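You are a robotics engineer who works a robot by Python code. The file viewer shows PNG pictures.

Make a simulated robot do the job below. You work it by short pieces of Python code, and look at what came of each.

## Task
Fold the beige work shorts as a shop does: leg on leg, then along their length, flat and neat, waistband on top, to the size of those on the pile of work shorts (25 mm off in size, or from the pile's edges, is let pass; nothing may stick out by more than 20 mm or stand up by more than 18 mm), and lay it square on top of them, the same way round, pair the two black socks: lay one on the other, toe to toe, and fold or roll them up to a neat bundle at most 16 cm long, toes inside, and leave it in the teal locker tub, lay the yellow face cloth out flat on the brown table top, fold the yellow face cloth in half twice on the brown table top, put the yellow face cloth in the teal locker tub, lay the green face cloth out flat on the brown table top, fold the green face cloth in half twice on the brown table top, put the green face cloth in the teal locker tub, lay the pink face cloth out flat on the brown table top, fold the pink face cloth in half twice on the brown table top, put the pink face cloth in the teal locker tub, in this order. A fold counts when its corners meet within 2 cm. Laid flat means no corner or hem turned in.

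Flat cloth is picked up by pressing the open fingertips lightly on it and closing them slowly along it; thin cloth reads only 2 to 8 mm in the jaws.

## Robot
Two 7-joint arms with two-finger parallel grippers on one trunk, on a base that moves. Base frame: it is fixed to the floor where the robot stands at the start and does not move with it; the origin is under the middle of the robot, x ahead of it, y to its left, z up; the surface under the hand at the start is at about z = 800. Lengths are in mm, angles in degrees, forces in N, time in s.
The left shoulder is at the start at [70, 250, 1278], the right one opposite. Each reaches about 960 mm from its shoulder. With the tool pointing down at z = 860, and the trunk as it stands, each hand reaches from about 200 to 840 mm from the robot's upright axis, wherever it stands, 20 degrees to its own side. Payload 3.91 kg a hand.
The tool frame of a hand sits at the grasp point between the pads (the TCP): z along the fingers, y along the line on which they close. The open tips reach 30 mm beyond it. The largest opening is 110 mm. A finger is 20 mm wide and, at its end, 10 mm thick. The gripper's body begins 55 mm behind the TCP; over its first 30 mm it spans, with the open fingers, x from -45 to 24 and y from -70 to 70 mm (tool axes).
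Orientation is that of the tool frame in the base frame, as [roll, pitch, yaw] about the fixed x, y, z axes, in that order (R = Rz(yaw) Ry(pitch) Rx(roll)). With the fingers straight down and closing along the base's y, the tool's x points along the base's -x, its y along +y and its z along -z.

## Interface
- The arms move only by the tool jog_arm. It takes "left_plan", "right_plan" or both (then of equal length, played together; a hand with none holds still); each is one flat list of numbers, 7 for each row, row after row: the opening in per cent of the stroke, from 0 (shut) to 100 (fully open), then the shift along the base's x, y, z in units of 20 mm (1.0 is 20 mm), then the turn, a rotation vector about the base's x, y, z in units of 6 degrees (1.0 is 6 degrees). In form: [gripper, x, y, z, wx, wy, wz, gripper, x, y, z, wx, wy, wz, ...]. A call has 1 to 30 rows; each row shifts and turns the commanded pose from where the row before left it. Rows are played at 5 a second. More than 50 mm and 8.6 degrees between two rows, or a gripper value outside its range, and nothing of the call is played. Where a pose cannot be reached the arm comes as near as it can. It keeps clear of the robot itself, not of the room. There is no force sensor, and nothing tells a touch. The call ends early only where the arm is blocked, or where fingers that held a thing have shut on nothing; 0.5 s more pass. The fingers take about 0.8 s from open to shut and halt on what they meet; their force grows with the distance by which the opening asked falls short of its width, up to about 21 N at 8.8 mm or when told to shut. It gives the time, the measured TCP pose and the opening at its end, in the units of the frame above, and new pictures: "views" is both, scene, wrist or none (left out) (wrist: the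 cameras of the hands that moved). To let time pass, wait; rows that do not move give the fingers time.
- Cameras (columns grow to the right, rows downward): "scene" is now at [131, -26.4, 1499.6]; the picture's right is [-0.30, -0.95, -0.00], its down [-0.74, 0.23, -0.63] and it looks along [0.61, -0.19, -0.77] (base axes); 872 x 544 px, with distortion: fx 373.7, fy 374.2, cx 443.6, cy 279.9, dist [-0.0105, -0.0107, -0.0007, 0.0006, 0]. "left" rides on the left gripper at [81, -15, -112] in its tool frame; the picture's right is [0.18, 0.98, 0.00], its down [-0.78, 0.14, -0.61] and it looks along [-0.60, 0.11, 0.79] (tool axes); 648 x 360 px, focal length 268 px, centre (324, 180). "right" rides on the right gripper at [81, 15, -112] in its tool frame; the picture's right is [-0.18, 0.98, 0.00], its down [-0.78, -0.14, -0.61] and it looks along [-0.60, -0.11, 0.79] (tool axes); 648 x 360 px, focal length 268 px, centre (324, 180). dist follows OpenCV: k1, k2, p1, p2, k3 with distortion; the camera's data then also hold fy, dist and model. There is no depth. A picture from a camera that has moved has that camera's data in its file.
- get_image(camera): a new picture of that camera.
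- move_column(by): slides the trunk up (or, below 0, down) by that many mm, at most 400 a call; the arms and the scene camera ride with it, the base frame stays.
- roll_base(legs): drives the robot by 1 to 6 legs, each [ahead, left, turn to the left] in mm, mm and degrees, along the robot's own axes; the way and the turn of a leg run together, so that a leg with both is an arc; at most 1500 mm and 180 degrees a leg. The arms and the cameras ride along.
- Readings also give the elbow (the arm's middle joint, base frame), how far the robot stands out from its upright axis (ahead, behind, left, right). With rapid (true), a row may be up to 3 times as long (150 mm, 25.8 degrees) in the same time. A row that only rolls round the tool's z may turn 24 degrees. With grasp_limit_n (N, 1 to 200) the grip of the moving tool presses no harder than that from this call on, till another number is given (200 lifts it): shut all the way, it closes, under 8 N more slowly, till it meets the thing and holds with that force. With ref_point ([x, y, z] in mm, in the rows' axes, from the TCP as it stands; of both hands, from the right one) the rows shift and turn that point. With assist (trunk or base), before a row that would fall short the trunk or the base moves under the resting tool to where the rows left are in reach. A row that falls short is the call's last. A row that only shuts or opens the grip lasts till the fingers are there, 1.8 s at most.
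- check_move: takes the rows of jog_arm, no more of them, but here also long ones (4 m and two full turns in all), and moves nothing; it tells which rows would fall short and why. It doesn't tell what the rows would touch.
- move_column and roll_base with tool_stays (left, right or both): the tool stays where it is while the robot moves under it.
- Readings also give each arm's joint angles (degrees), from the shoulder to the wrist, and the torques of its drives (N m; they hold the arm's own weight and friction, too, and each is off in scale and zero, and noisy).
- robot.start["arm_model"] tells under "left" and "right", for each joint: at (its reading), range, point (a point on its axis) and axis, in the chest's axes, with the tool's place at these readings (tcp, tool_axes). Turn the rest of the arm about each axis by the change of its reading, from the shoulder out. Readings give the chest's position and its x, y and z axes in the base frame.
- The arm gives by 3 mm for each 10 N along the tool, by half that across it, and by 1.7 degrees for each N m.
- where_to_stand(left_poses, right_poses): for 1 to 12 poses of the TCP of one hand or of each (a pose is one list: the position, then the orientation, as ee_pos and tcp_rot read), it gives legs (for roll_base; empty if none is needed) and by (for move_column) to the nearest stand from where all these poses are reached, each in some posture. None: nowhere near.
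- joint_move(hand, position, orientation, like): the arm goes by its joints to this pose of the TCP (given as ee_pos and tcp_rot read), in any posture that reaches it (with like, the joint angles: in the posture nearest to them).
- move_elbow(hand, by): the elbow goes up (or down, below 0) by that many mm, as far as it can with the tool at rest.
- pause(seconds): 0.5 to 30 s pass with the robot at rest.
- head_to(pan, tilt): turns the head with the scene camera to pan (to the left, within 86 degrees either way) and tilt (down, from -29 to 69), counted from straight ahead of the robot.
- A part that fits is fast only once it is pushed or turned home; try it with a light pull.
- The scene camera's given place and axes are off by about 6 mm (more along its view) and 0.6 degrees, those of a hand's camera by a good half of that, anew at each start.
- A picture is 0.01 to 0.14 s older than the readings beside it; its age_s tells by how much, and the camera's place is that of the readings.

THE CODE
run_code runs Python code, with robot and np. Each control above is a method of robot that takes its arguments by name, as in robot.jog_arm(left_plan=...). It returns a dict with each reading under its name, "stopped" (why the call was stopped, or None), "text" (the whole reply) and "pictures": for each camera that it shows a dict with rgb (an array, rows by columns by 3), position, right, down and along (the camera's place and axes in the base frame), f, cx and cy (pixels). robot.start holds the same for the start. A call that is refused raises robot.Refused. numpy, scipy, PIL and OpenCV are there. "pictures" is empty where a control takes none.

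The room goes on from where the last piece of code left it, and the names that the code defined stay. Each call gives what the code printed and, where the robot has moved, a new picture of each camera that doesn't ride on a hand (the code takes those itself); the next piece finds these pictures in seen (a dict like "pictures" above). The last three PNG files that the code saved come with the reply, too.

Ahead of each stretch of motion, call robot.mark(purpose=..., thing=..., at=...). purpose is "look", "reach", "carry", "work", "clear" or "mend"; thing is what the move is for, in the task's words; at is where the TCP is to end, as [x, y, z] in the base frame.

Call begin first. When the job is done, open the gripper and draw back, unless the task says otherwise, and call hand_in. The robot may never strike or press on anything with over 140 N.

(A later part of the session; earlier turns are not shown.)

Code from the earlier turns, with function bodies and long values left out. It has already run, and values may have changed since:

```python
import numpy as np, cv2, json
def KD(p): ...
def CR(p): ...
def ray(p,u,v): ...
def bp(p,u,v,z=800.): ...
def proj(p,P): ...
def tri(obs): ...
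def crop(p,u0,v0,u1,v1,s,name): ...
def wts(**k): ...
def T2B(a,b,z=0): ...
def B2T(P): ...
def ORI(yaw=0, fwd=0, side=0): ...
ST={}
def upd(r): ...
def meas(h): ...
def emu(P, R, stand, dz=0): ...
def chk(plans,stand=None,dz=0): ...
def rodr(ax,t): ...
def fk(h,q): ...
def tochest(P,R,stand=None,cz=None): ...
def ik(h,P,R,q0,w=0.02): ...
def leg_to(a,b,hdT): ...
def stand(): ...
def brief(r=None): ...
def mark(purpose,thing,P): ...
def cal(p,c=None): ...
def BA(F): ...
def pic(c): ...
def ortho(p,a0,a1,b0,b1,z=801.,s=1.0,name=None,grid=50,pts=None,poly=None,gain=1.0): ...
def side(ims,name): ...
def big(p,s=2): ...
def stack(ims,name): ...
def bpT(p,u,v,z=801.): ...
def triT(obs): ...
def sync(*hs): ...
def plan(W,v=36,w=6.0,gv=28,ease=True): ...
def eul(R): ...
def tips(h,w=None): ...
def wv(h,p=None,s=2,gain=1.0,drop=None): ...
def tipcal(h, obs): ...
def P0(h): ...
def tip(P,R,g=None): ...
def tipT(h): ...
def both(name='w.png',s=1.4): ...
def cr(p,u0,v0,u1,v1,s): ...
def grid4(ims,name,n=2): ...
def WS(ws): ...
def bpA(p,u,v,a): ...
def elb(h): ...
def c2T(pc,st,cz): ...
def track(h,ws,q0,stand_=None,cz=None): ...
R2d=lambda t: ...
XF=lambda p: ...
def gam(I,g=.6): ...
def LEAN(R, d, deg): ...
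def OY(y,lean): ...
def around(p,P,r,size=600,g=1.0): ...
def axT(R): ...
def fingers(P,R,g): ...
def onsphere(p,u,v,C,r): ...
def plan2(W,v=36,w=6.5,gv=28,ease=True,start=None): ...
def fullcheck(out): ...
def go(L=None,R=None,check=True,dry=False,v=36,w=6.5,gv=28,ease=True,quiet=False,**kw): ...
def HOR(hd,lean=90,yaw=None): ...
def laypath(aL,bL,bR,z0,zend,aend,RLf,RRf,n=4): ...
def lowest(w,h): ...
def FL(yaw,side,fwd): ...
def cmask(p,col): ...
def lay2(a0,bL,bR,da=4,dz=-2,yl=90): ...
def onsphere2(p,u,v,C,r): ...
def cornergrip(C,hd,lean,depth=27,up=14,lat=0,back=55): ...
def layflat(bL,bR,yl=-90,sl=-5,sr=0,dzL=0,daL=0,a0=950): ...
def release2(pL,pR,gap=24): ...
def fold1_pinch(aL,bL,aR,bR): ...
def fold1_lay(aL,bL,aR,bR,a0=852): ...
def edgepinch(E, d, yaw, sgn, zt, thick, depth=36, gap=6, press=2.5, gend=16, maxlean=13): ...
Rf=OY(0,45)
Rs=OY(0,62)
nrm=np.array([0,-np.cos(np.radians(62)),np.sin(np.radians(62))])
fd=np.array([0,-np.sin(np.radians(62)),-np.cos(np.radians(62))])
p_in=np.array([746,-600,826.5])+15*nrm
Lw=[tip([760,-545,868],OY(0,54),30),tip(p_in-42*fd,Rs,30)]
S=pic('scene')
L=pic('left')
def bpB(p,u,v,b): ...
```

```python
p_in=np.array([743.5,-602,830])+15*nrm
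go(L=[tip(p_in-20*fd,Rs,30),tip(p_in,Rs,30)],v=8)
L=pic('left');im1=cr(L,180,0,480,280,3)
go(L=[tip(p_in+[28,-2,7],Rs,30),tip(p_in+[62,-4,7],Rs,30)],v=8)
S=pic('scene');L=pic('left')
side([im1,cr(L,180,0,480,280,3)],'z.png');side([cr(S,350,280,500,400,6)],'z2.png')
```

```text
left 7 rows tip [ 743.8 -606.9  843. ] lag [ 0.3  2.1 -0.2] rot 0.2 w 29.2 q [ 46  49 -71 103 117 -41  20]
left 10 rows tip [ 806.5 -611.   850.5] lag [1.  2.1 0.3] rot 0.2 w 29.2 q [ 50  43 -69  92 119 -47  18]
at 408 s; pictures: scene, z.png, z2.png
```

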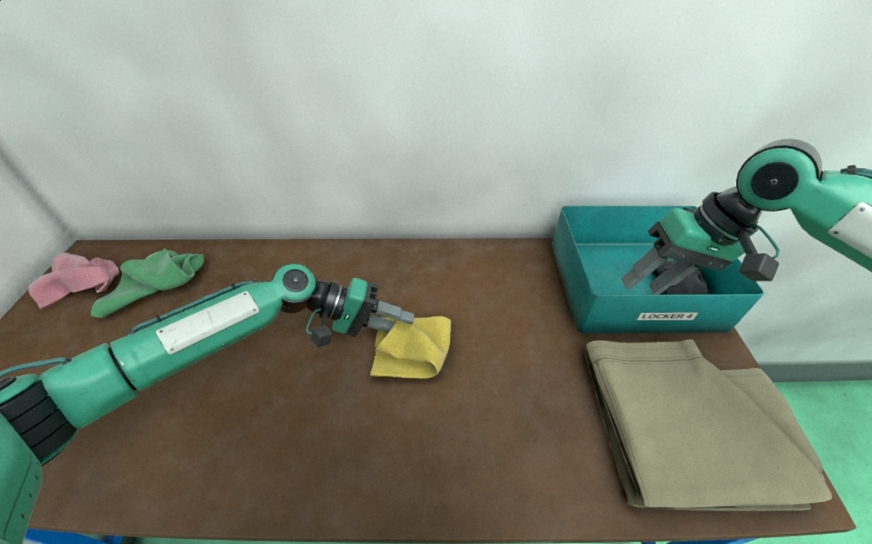

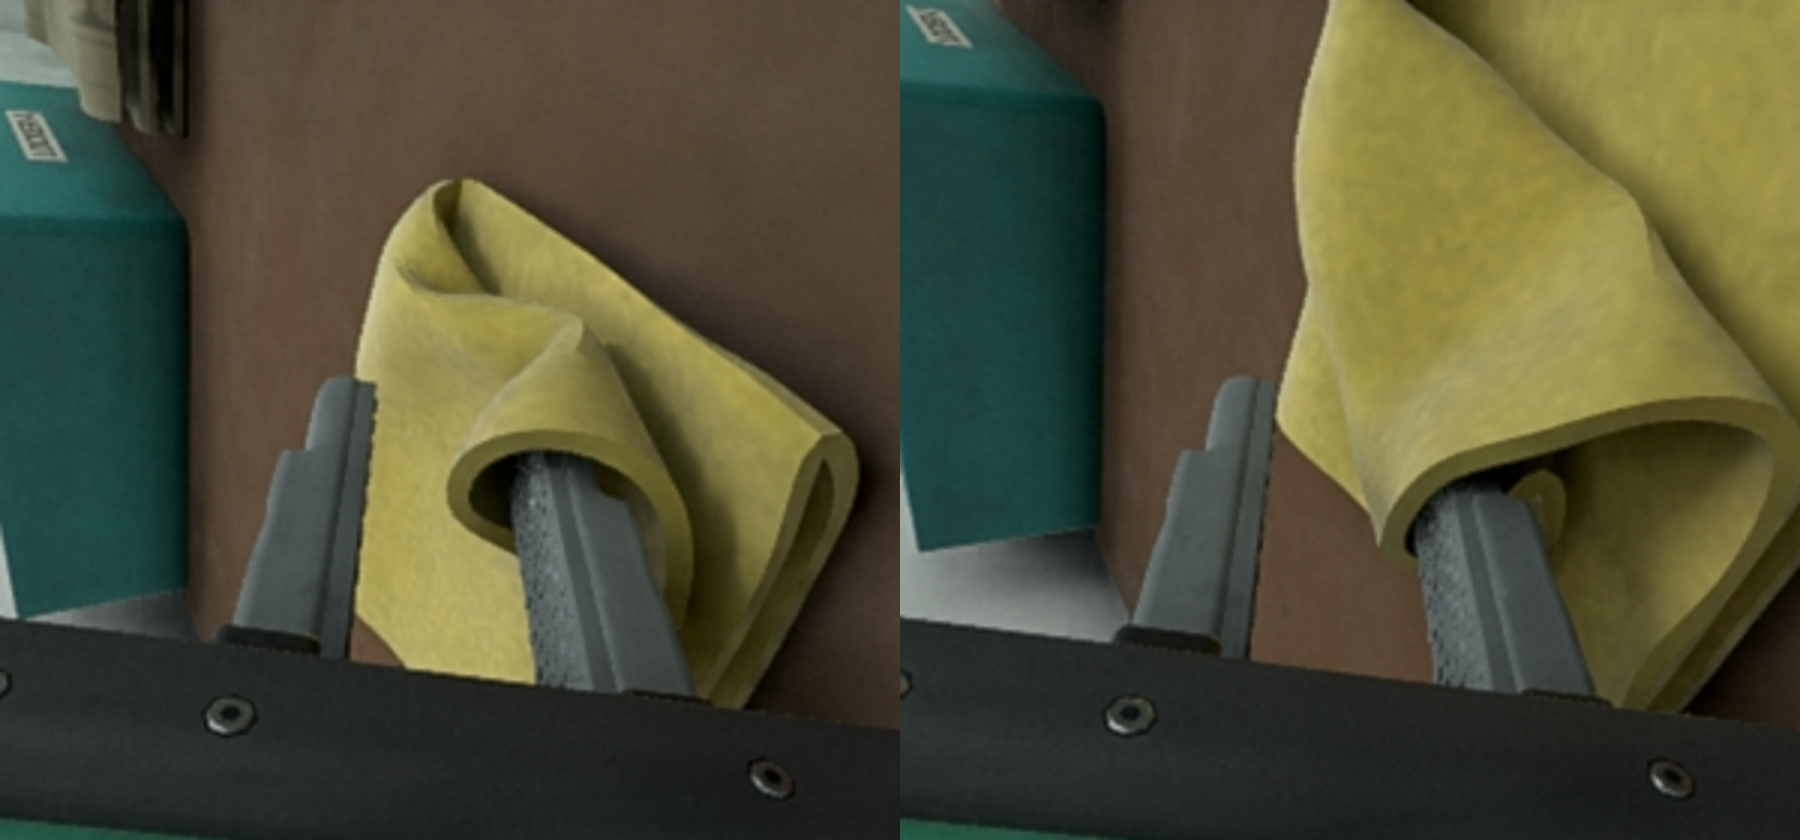

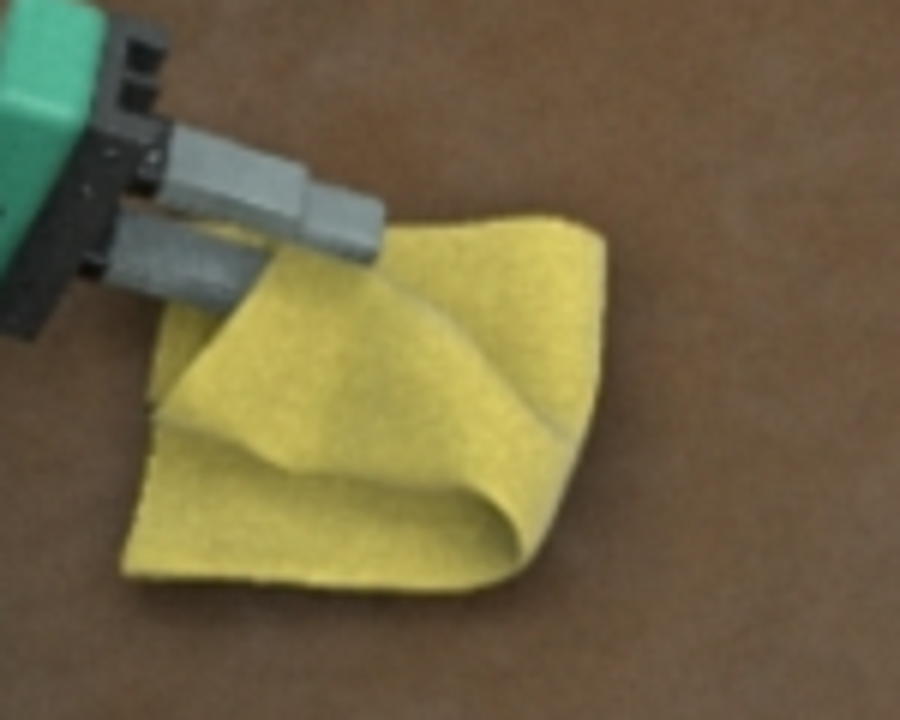

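```python
pc=p_in+[62,-4,7]-12*nrm
go(L=[tip(pc+4*nrm,Rs,14),tip(pc,Rs,0)],v=6,gv=10,ease=False)
go(L=[tip([778,-596,850],Rs),tip([742,-584,846],Rs)],v=10)
S=pic('scene');L=pic('left')
side([cr(L,180,0,480,280,3),cr(S,350,280,500,400,6)],'z.png')
```

```text
left 3 rows tip [ 806.3 -604.5  839.4] lag [ 0.7  2.9 -0.2] rot 0.1 w 3.1 q [ 49  44 -69  91 121 -47  15]
left 9 rows tip [ 742.6 -582.7  845.8] lag [ 0.5  1.3 -0.2] rot 0.1 w 3.1 q [ 44  52 -69 103 119 -43  17]
at 412 s; pictures: scene, z.png
```

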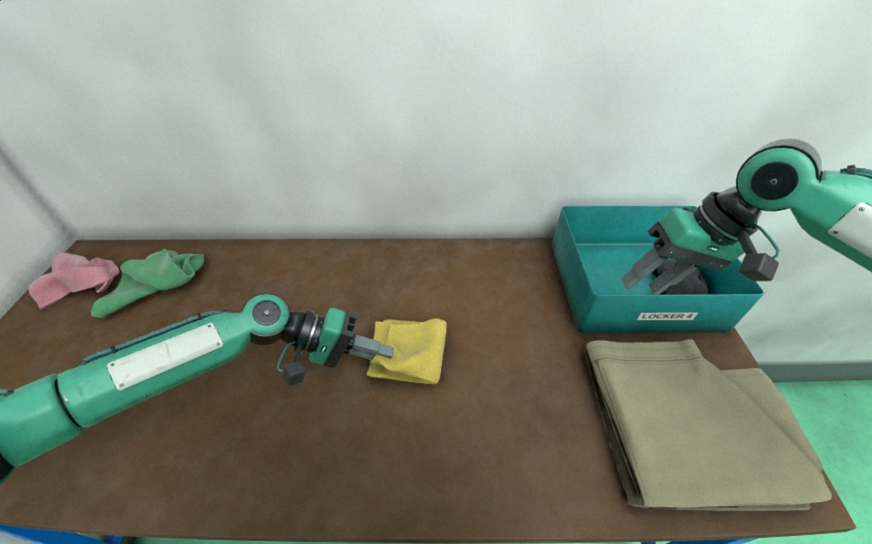

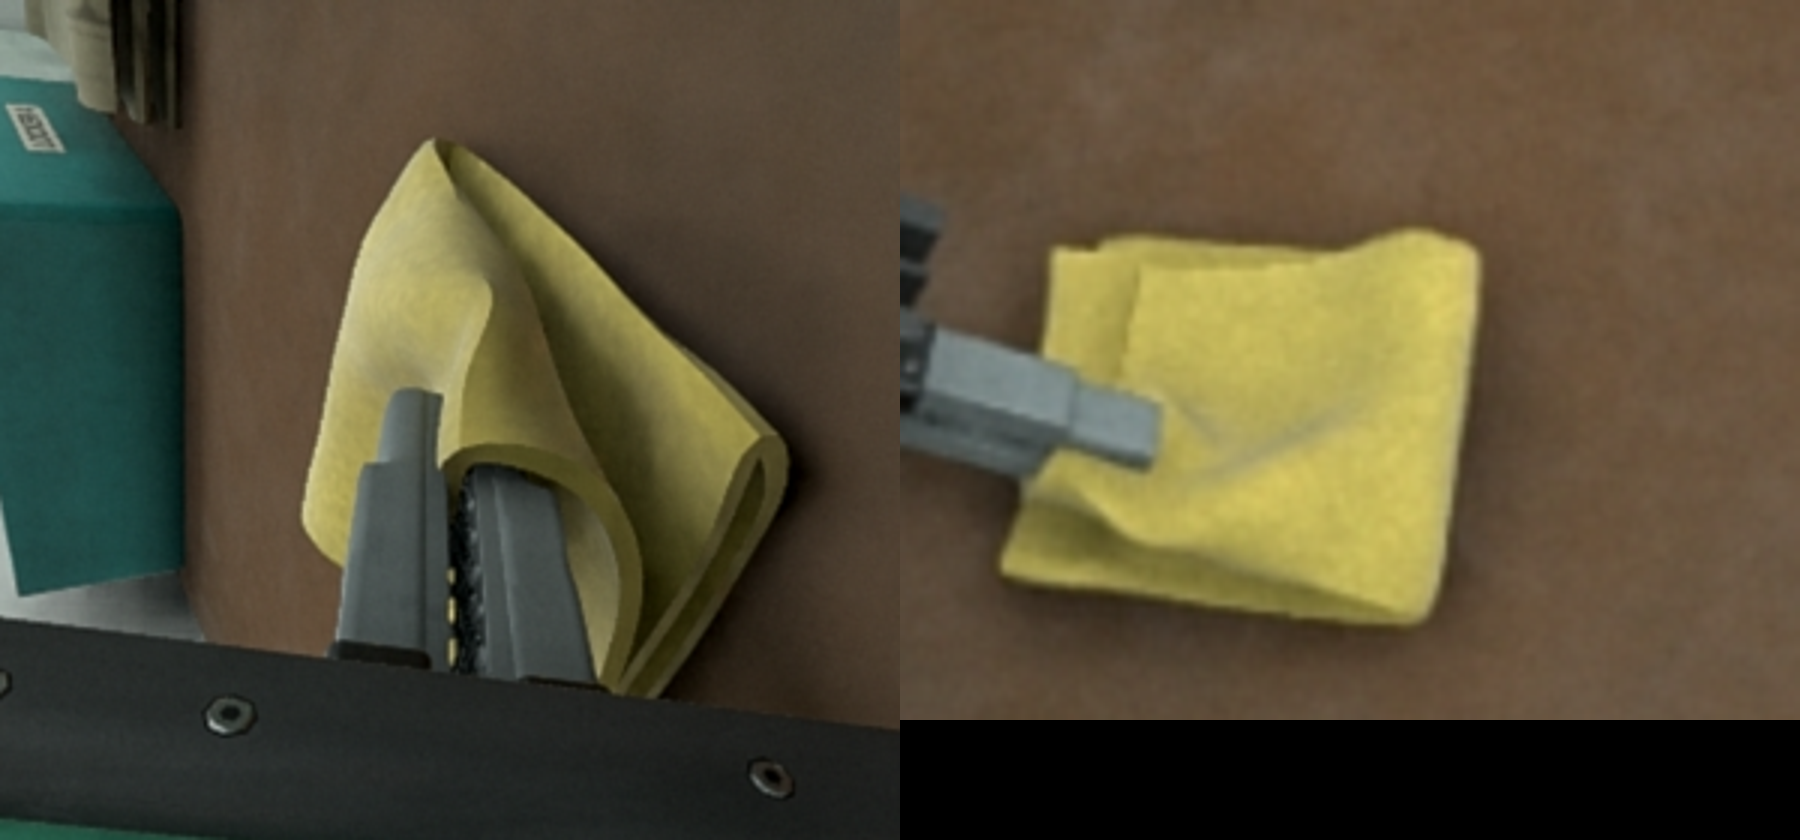

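```python
pn=np.array([742,-584,846.])
mark('mend','yellow face cloth',T2B(815,-545,860))
Lw=[tip(pn+6*nrm,Rs,18),tip(pn+6*nrm-42*fd,Rs,24),tip([780,-535,880],OY(-35,28),38),tip([822,-545,848],OY(-88,3),38)]
track('left',WS(Lw),np.array(ST['left_joint angles']))
go(L=Lw,v=[6,16,26,20],gv=12,w=7.5)
S=pic('scene');L=pic('left')
side([ortho(L,760,880,-630,-510,812,7,grid=10),cr(S,350,280,500,400,6)],'o.png')
```

```text
left [ 742. -560.  865.] q [ 45.  51. -69. 102. 118. -43.  18.] err 0.0 elbowT [ 489. -130. 1020.]
left [ 742. -523.  885.] q [ 45.  56. -66. 104. 122. -47.  16.] err 0.0 elbowT [ 472. -110. 1037.]
left [ 788. -523.  906.] q [ 70.  42. -80.  93. 102. -81.  12.] err 0.0 elbowT [ 588. -179. 1097.]
left [ 824. -545.  878.] q [ 77.  32. -92.  91.  82. -83. -28.] err 0.0 elbowT [ 636. -236. 1123.]
left 22 rows tip [ 823.1 -543.3  847.3] lag [ 1.2  1.7 -0.7] rot 0.3 w 36.3 q [ 75  33 -89  92  80 -85 -28]
at 417 s; pictures: scene, o.png
```

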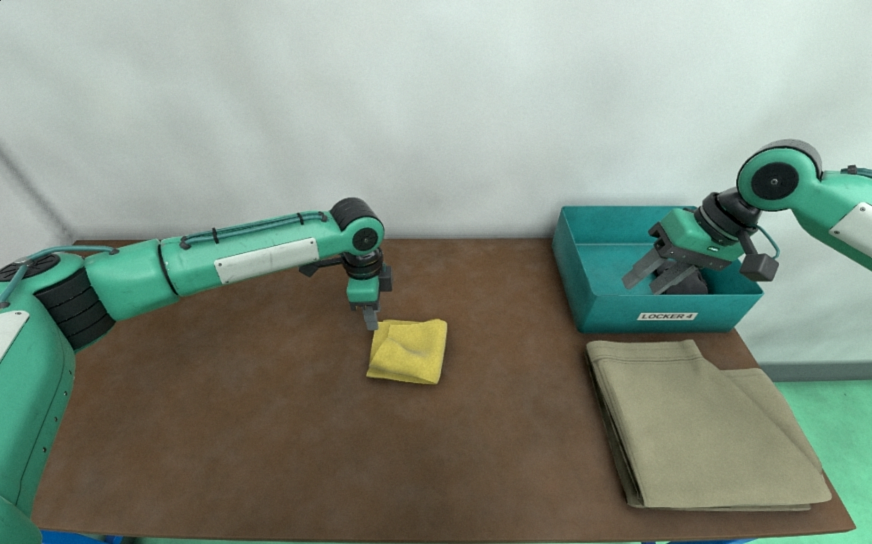

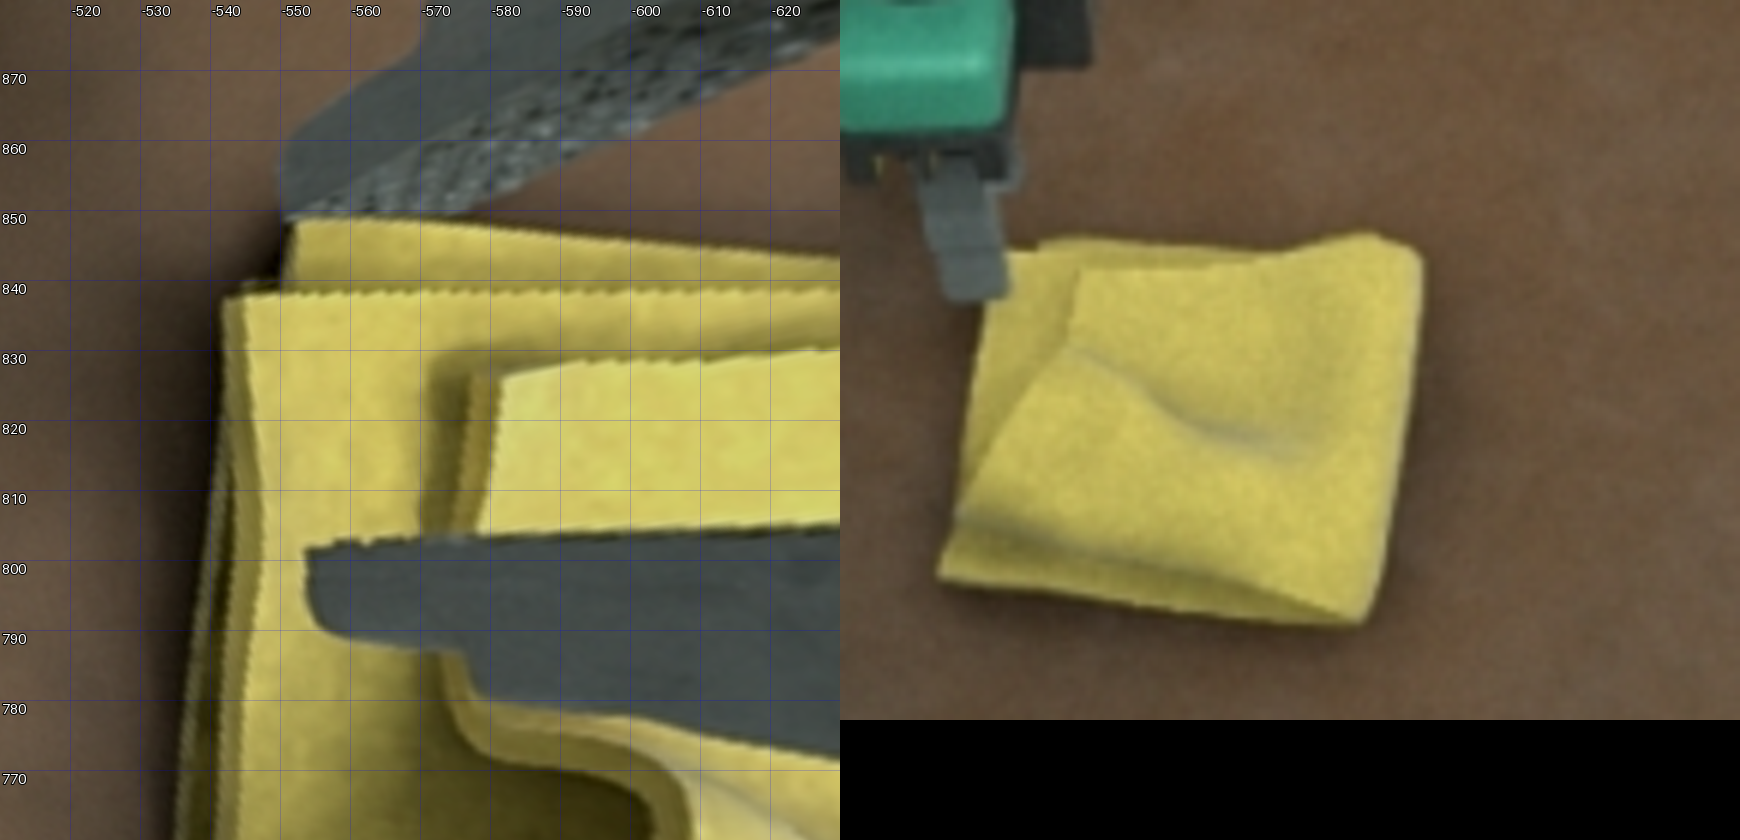

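```python
def uvT(p,P): return proj(p,T2B(*P))[0]
c1=triT([(L,*uvT(L,[826,-581.5,812])),(S,390,325)]); c2=triT([(L,*uvT(L,[838,-545,812])),(L,*uvT(L,[838,-545,812]))]) if False else None
print(c1, B2T(L['position']))
print('B2',triT([(L,*uvT(L,[849,-552.5,812])),(S,350+(1040-840)/6,280+241/6)]))
```

```text
(array([ 824.2, -572.8,  824.1]), array([0.3, 0.3])) [ 809.50175859 -464.2019796   986.70304682]
B2 (array([ 849.4, -554.5,  807.2]), array([0.2, 0.2]))
at 417 s; pictures: none, as the robot has not moved
```

```python
R0=OY(-86,-3)
print(fingers([813,-587,817],R0,38))
go(L=[tip([813,-587,836],R0,38),tip([813,-587,817],R0,38)],v=[14,7])
L=pic('left');im1=cr(L,200,40,460,240,3.6)
go(L=[tip([802,-588,816.5],R0,14),(None,None,0)],v=6,gv=6,ease=False)
L=pic('left')
side([im1,cr(L,200,40,460,240,3.6)],'z.png')
```

```text
(array([ 789.1, -588.7,  815.7]), array([ 836.9, -585.3,  818.3]))
left 8 rows tip [ 813.8 -585.7  817. ] lag [0.9 1.3 0. ] rot 0.2 w 36.3 q [ 73  29 -92  94  72 -81 -18]
left 5 rows tip [ 802.5 -586.7  816.5] lag [0.6 1.3 0. ] rot 0.2 w 4.7 q [ 73  30 -92  97  71 -81 -17]
at 425 s; pictures: scene, z.png
```

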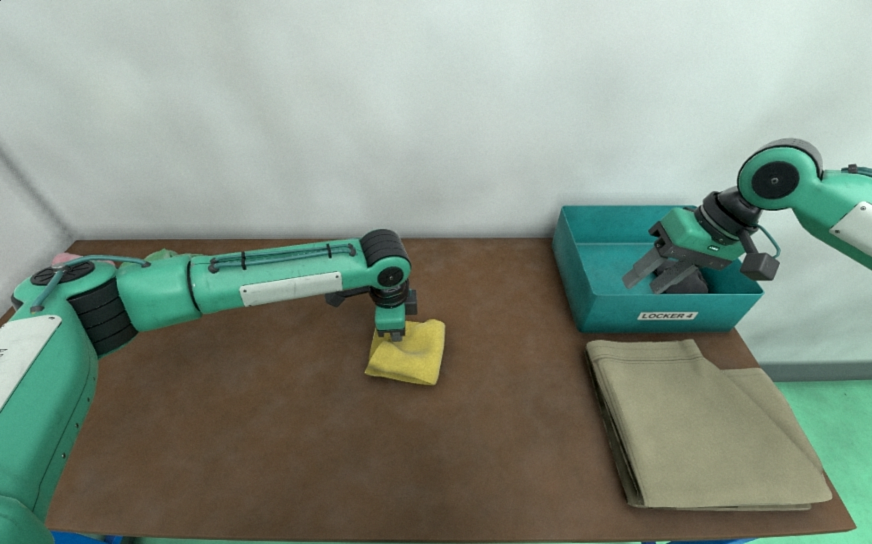

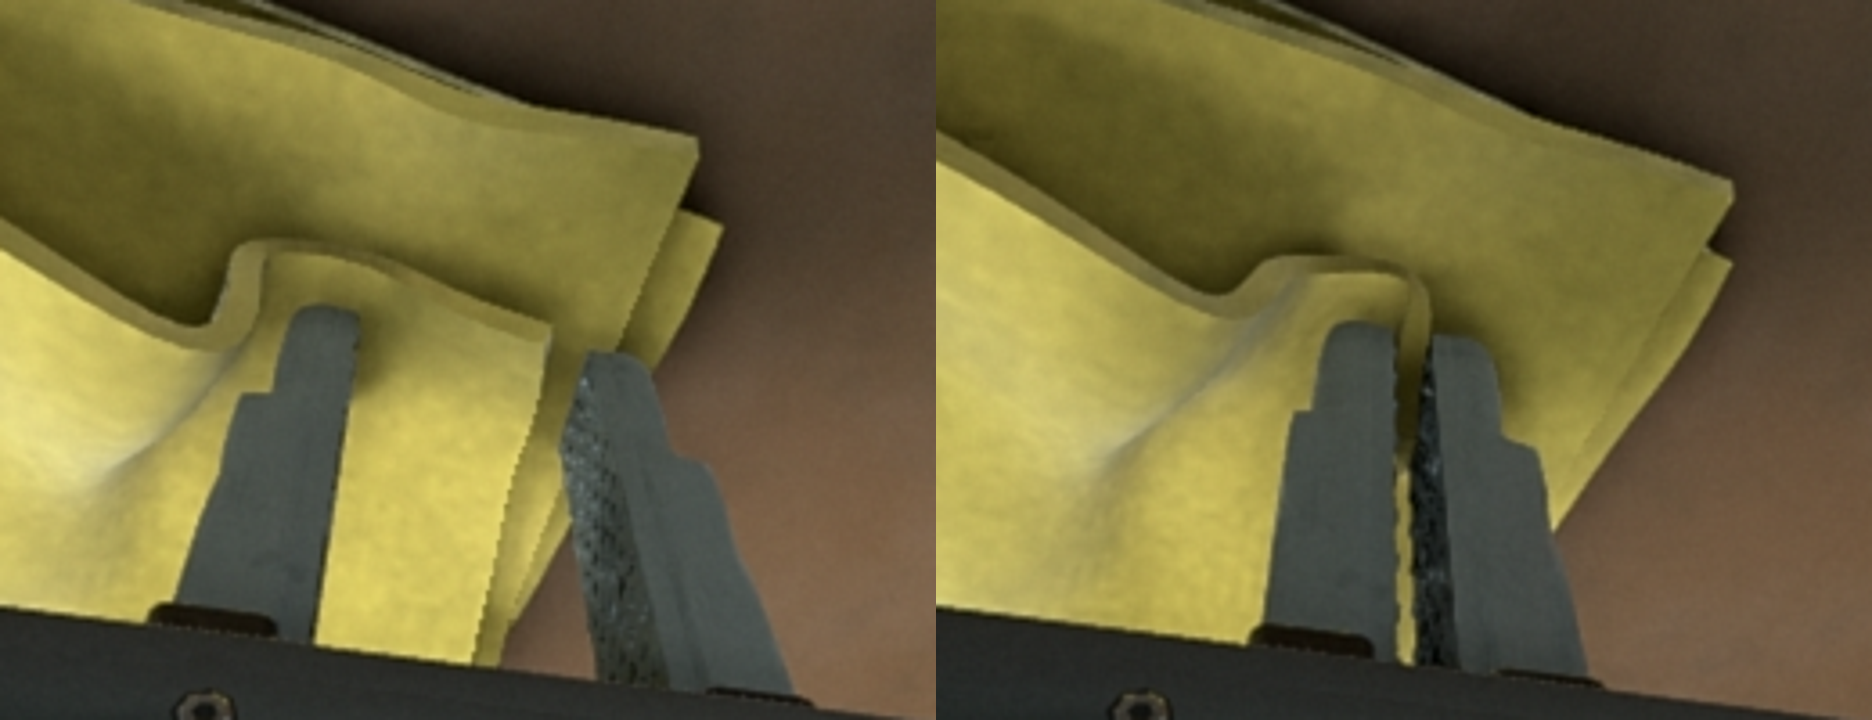

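```python
mark('mend','yellow face cloth',T2B(880,-600,1240))
go(L=[tip([800,-590,880],ORI(-87,0,-4)),tip([830,-600,1050],ORI(-90,5,-14)),tip([880,-600,1212],ORI(-90,8,-22))],
   R=[tip([770,-965,1008],ORI(20,6,26),42),tip([788,-912,1022],ORI(45,7,36),40),tip([800,-872,1030],ORI(62,8,42),40)],v=[20,30,26])
upd(robot.pause(seconds=3))
S=pic('scene');L=pic('left');Rr=pic('right')
both()
side([cr(S,310,70,480,330,4)],'z.png')
```

```text
left 17 rows tip [ 881.2 -598.1 1211. ] lag [ 1.2  1.9 -1. ] rot 0.2 w 4.3 q [ 97  30 -68  84  99 -93 -30]
right 17 rows tip [ 799.2 -871.3 1031.1] lag [-0.8  0.7  1.1] rot 0.1 w 41.7 q [ 67  59 -62 109 105 -66 -16]
at 432 s; pictures: scene, w.png, z.png
```

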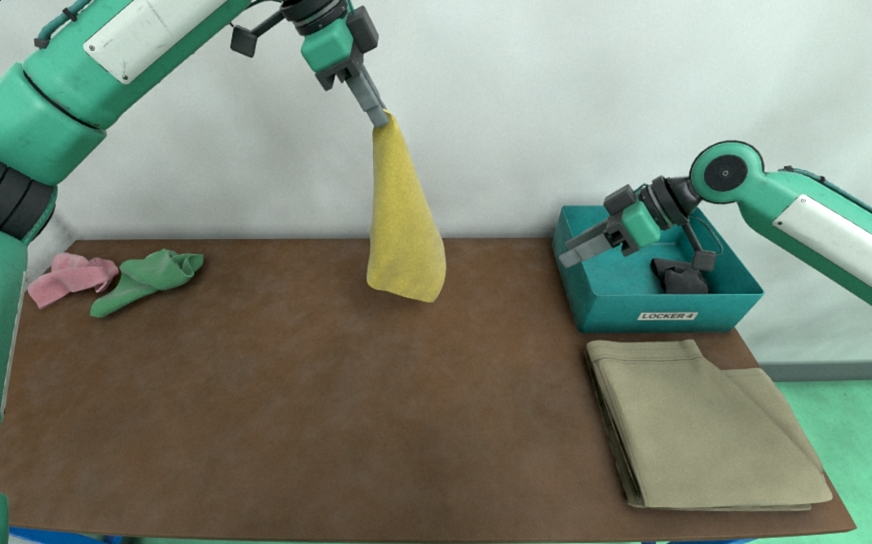

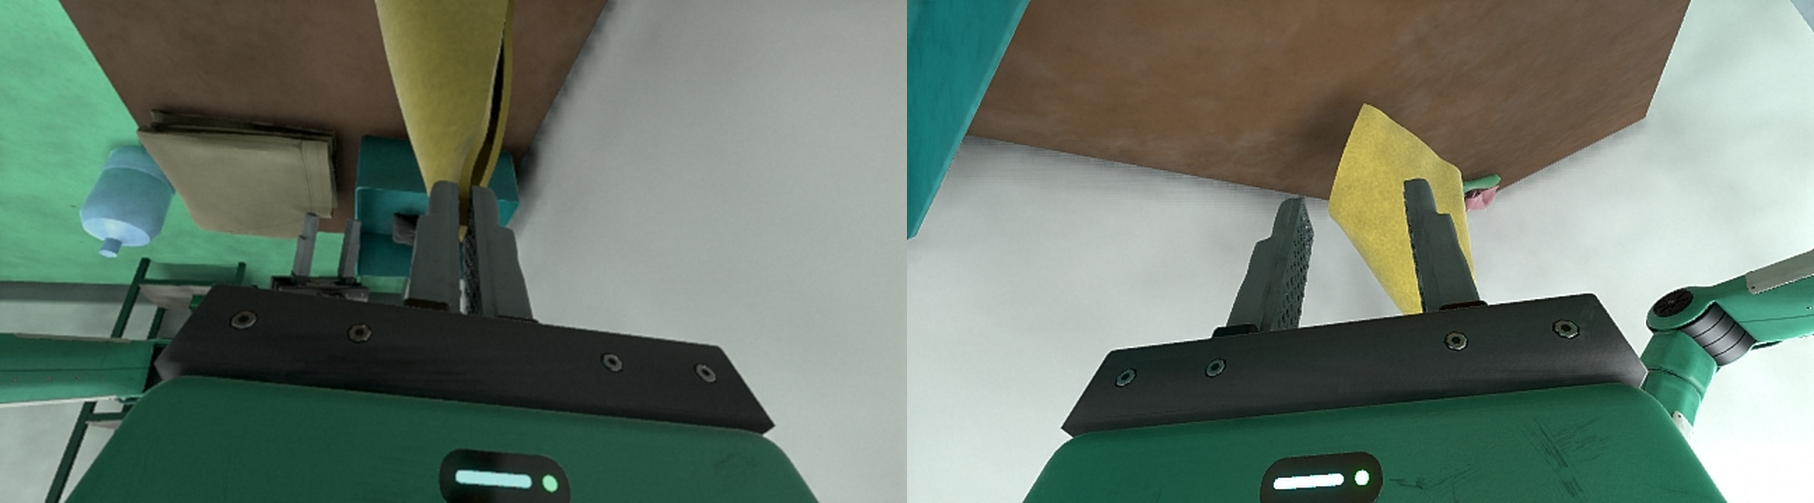

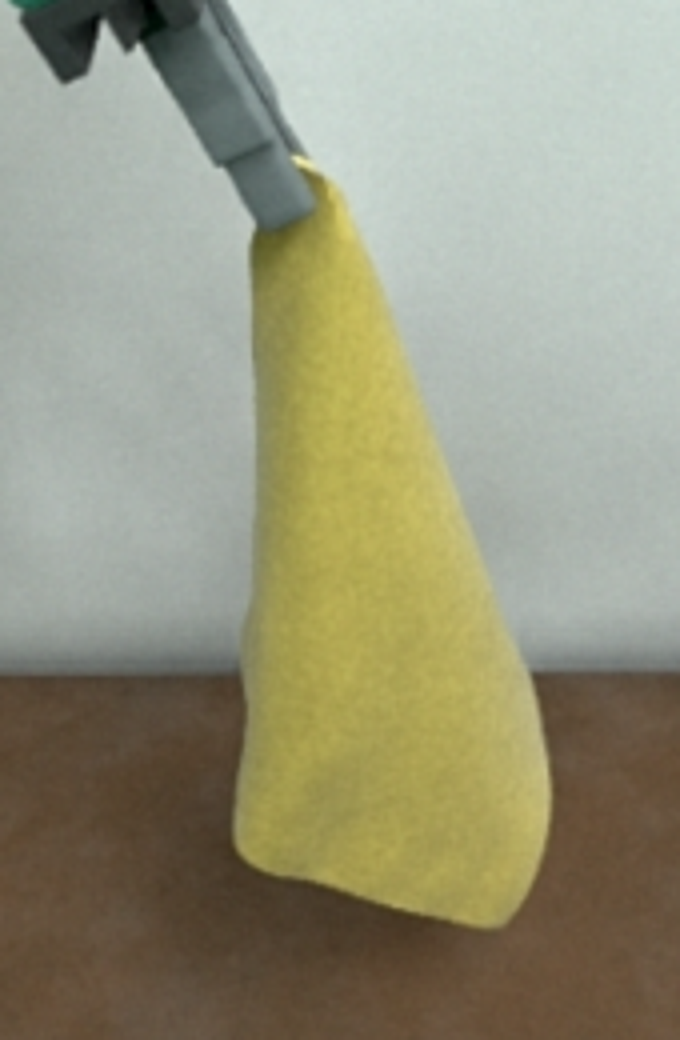

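```python
Lw=[tip([880,-592,1214],ORI(-155,6,-10)),tip([880,-585,1215],ORI(-220,4,0))]
Rw=[tip([825,-830,1028],HOR(74,56),40),tip([850,-775,1022],HOR(80,64),36)]
track('right',WS(Rw),np.array(ST['right_joint angles']));track('left',WS(Lw),np.array(ST['left_joint angles']))
mark('mend','yellow face cloth',T2B(*Rw[-1][0]))
go(L=Lw,R=Rw,w=6)
upd(robot.pause(seconds=2))
print(elb('right'))
S=pic('scene');L=pic('left');Rr=pic('right')
both()
side([cr(S,340,90,520,320,4),cr(Rr,220,0,440,230,4)],'z.png')
```

```text
right [ 818. -854. 1045.] q [ 59.  55. -57. 107. 106. -53. -37.] err 0.0 elbowT [  503. -1249.  1088.]
right [ 845. -802. 1035.] q [ 56.  46. -55.  99. 112. -52. -48.] err 0.0 elbowT [  538. -1206.  1051.]
left [ 877. -587. 1243.] q [ 100.   24.  -71.   79.   96. -103.  -97.] err 0.0 elbowT [ 659. -282. 1275.]
left [ 878. -585. 1245.] q [ 103.   20.  -74.   75.   93. -110. -164.] err 0.0 elbowT [ 664. -308. 1291.]
left 24 rows tip [ 880.5 -582.8 1214.4] lag [ 0.6  2.  -0.6] rot 0.4 w 2.7 q [ 108   22  -83   76  100 -106 -164]
right 24 rows tip [ 849.5 -775.1 1023. ] lag [-0.6 -0.   1. ] rot 0.3 w 35.9 q [ 57  47 -56 100 112 -51 -47]
[  537. -1211.  1056.]
at 440 s; pictures: scene, w.png, z.png
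```

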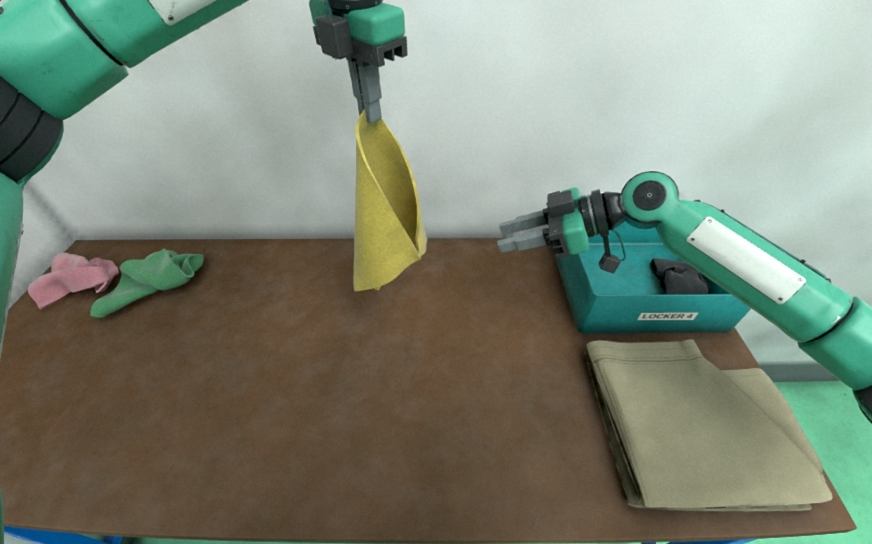

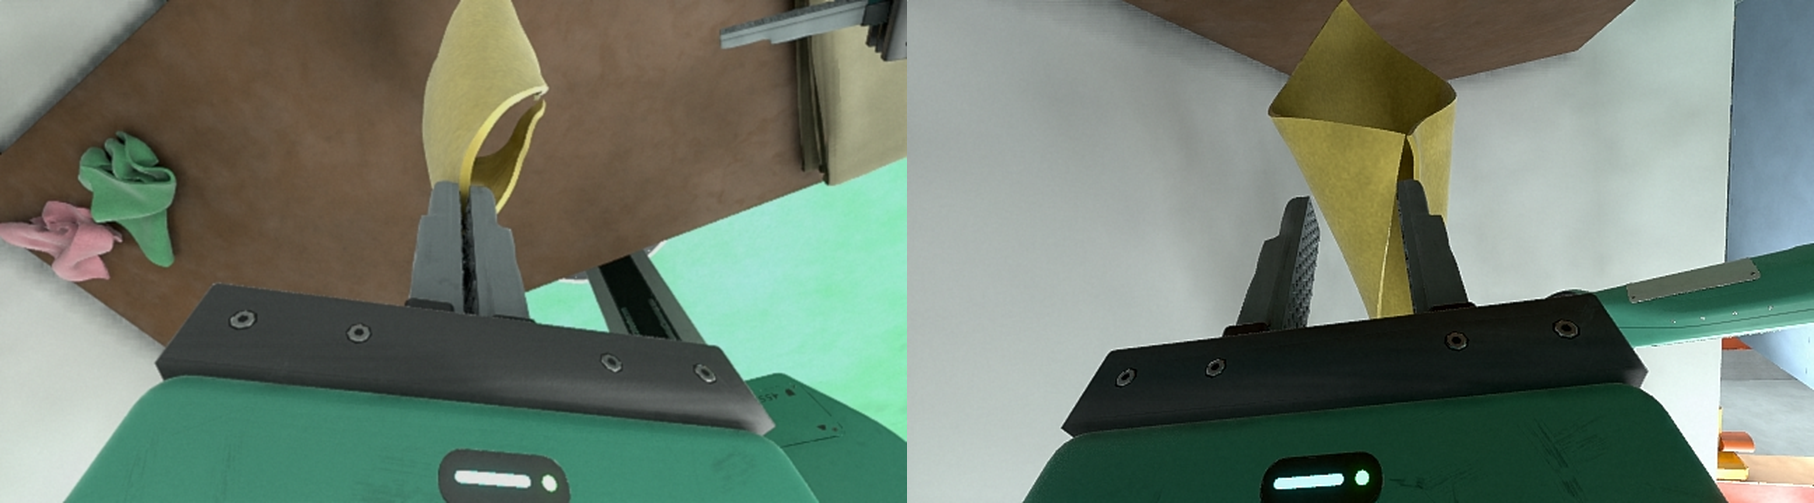

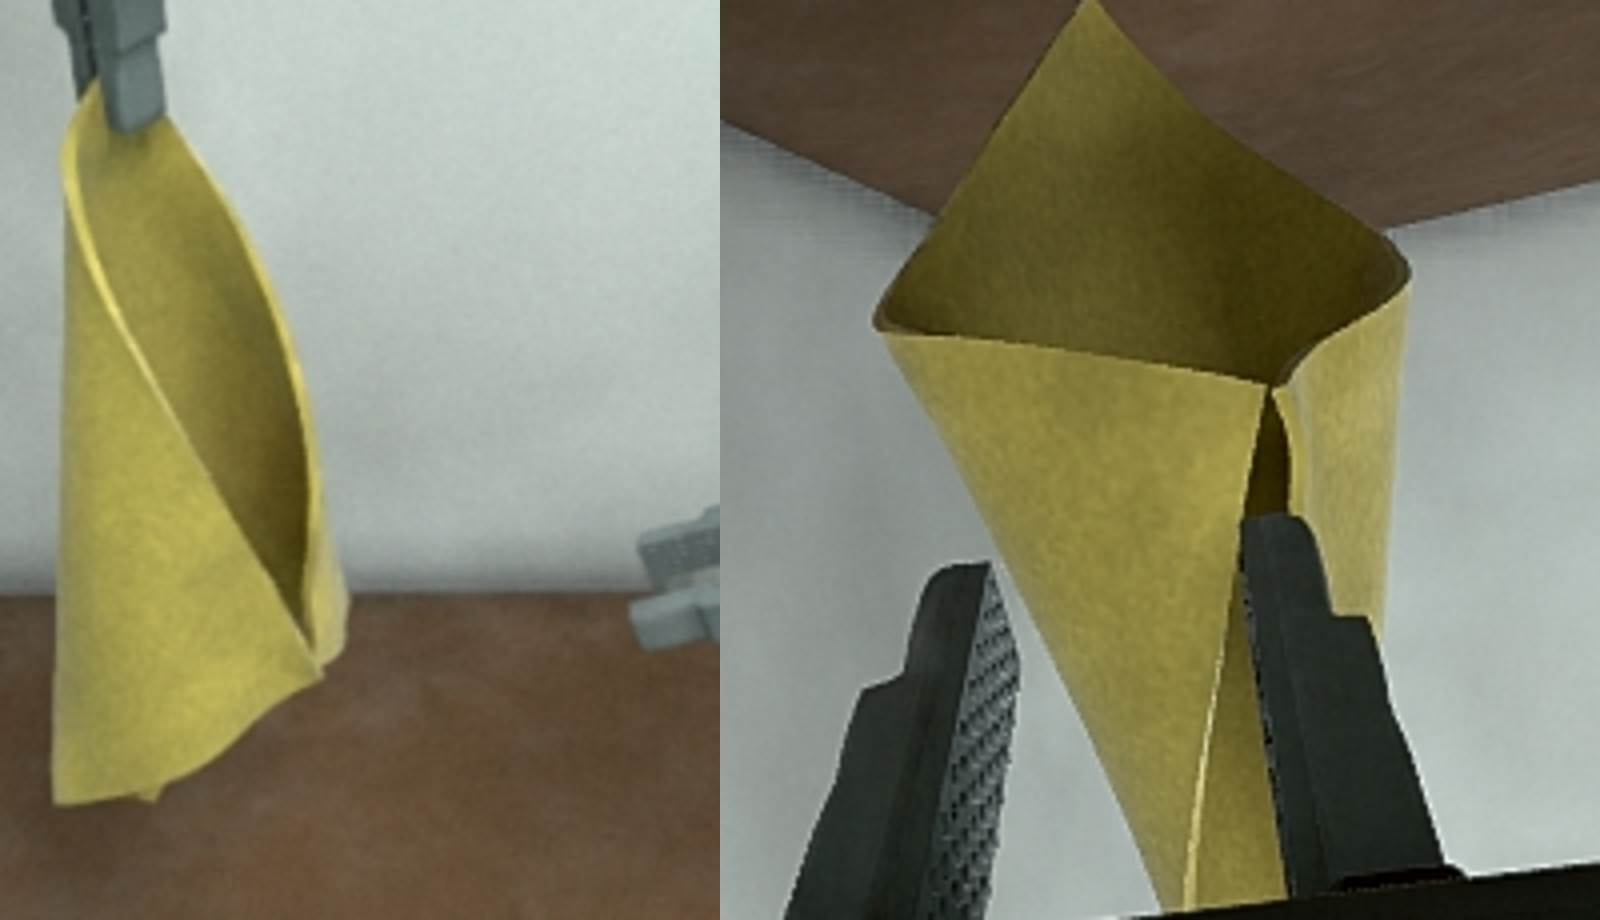

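```python
side([cr(L,320,40,410,160,8),cr(S,360,150,440,280,7.38)],'z.png')
print('C',triT([(S,420.5,259.3),(Rr,358,97.5),(L,389,73)]))
print('D',triT([(Rr,356.8,96.3),(L,391,65)]))
print('foldC',triT([(S,354,290.5),(Rr,392,68)]))
```

```text
C (array([ 838.3, -642.6,  988.2]), array([1.8, 3.5, 3.8]))
D (array([ 841.2, -649.1,  985. ]), array([0.1, 0.1]))
foldC (array([ 804.5, -525.5,  947.3]), array([1., 1.]))
at 440 s; pictures: z.png
```

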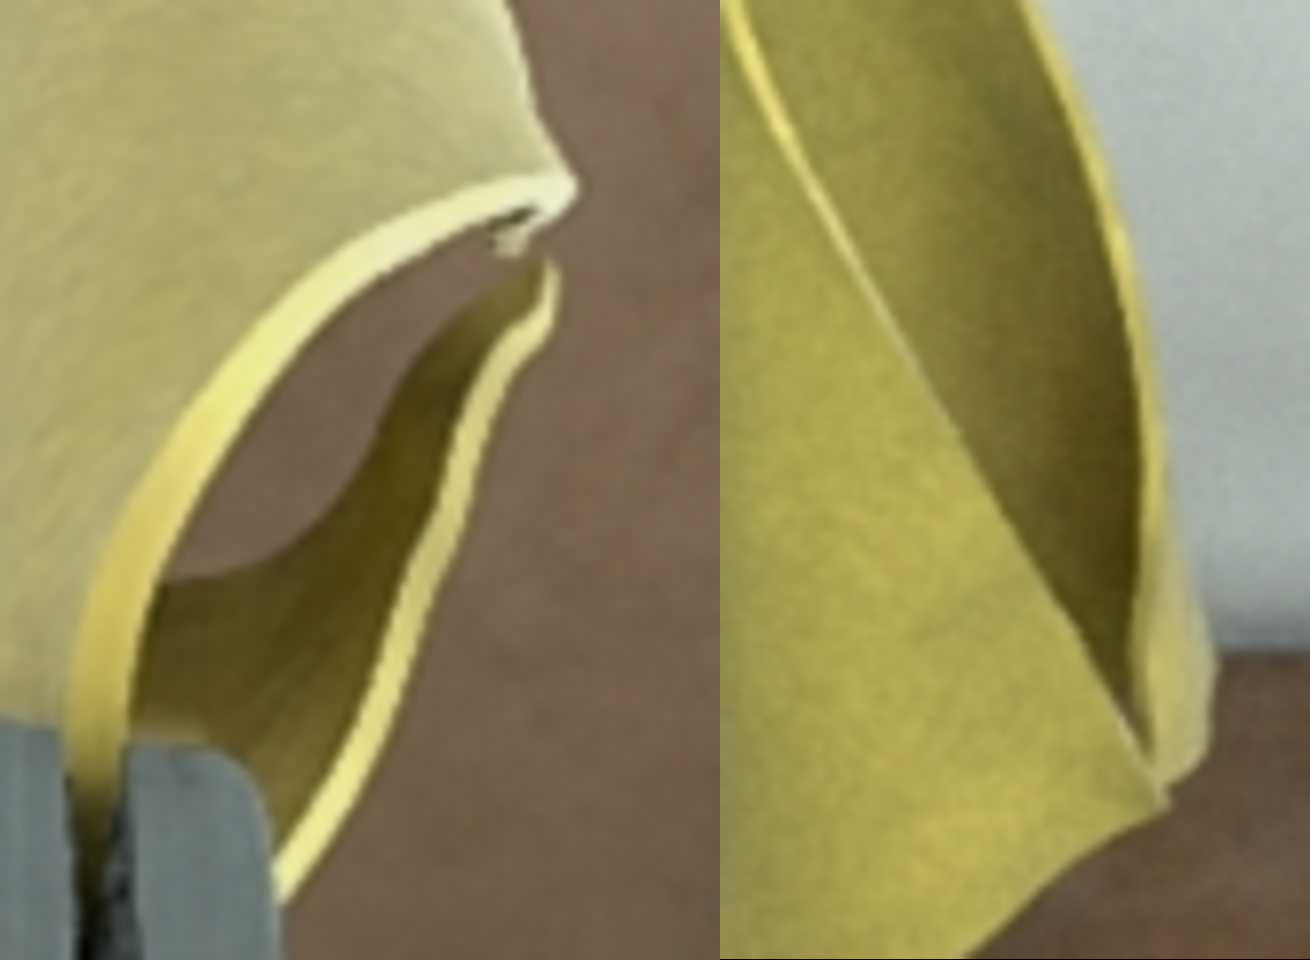

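```python
def densify(pts,n=12):
    pts=np.array(pts,float); return np.vstack([np.linspace(a,b,n,endpoint=False) for a,b in zip(pts[:-1],pts[1:])]+[pts[-1:]])
def curve3(p1,pts1,p2,pts2):
    D2=densify(pts2); out=[]
    for u,v in pts1:
        best=min((triT([(p1,u,v),(p2,*q)]) for q in D2),key=lambda r:r[1].sum()); out.append(best)
    return out
sS=lambda x,y:(360+(x-720)/7.38-.5,150+y/7.38-.5); sL=lambda x,y:(320+x/8-.5,40+y/8-.5)
Cs=[sS(1165,795),sS(1110,690),sS(1050,590),sS(960,435),sS(880,305)]
Cl=[sL(552,262),sL(548,315),sL(500,365),sL(465,440),sL(445,520),sL(400,650),sL(350,780),sL(280,895)]
Ds=[sS(1150,760),sS(1140,680),sS(1150,560),sS(1150,430),sS(1125,280)]
Dl=[sL(520,245),sL(565,195),sL(500,190),sL(400,225),sL(300,300),sL(200,430),sL(120,580)]
for r in curve3(S,Cs,L,Cl): print('C',r)
for r in curve3(S,Ds,L,Dl): print('D',r)
print(triT([(S,*Cs[0]),(Rr,358,97.5)]))
for r in curve3(Rr,[(360,101),(362.5,110),(363.5,120),(364,127)],S,Cs): print('Cr',r)
for r in curve3(Rr,[(356,100),(354,112),(351,127)],S,Ds): print('Dr',r)
```

```text
C (array([ 835.8, -641.1,  997.4]), array([0., 0.]))
C (array([ 837.9, -630.5, 1027.3]), array([0.1, 0.1]))
C (array([ 838.8, -619.3, 1054.8]), array([0.2, 0.2]))
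C (array([ 835.4, -604.3, 1097.7]), array([0.2, 0.2]))
C (array([ 834.6, -592.5, 1128.8]), array([0.3, 0.3]))
D (array([ 851.7, -636.8,  993.9]), array([0., 0.]))
D (array([ 856.8, -635.7, 1014.1]), array([0.3, 0.3]))
D (array([ 858.3, -639.5, 1047.6]), array([0., 0.]))
D (array([ 867.3, -640.7, 1076.1]), array([0., 0.]))
D (array([ 877.9, -636.6, 1106.8]), array([0., 0.]))
(array([ 842.9, -640.3,  987.5]), array([2.5, 2.5]))
Cr (array([ 840.7, -640.6,  990.7]), array([1.6, 1.6]))
Cr (array([ 838.1, -640.1,  998.6]), array([0.4, 0.4]))
Cr (array([ 839.6, -635.3, 1009.6]), array([0.4, 0.4]))
Cr (array([ 840.4, -632.6, 1017. ]), array([0.3, 0.3]))
Dr (array([ 847.4, -636.7,  991.1]), array([4.9, 4.9]))
Dr (array([ 848. , -637.1,  999.3]), array([0., 0.]))
Dr (array([ 853.8, -635.7, 1014.5]), array([0.1, 0.1]))
at 440 s; pictures: none, as the robot has not moved
```

```python
Cc=[839.5,-643,989]
g1,g2,Rg=cornergrip(Cc,93,69,depth=22,up=56,lat=7,back=50)
_,g3,_=cornergrip(Cc,93,69,depth=26,up=14,lat=7)
print(g1,g2,g3)
track('right',WS([tip(g1,Rg),tip(g2,Rg),tip(g3,Rg)]),np.array(ST['right_joint angles']))
go(R=[tip(g1,Rg,26),tip(g2,Rg,26)],v=[26,12])
S=pic('scene');L=pic('left');Rr=pic('right')
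side([cr(L,320,20,470,170,5),cr(Rr,240,20,440,240,3.4),cr(S,380,170,480,290,5)],'z.png')
```

```text
[ 832.8273587  -649.42967748 1051.31480647] [ 830.38436748 -602.81462813 1033.39640899] [ 830.97666041 -614.11625057  992.75255928]
right [ 834. -677. 1062.] q [ 61.  31. -58.  93. 115. -55. -52.] err 0.0 elbowT [  603. -1121.  1040.]
right [ 832. -631. 1044.] q [ 60.  26. -61.  91. 111. -52. -51.] err 0.0 elbowT [  615. -1090.  1031.]
right [ 832. -642. 1004.] q [ 57.  27. -61.  89. 112. -52. -56.] err 0.0 elbowT [  602. -1095.  1011.]
right 11 rows tip [ 830.2 -603.3 1034.4] lag [-0.2 -0.4  1.1] rot 0.2 w 26.9 q [ 61  27 -61  92 111 -51 -50]
at 443 s; pictures: scene, z.png
```

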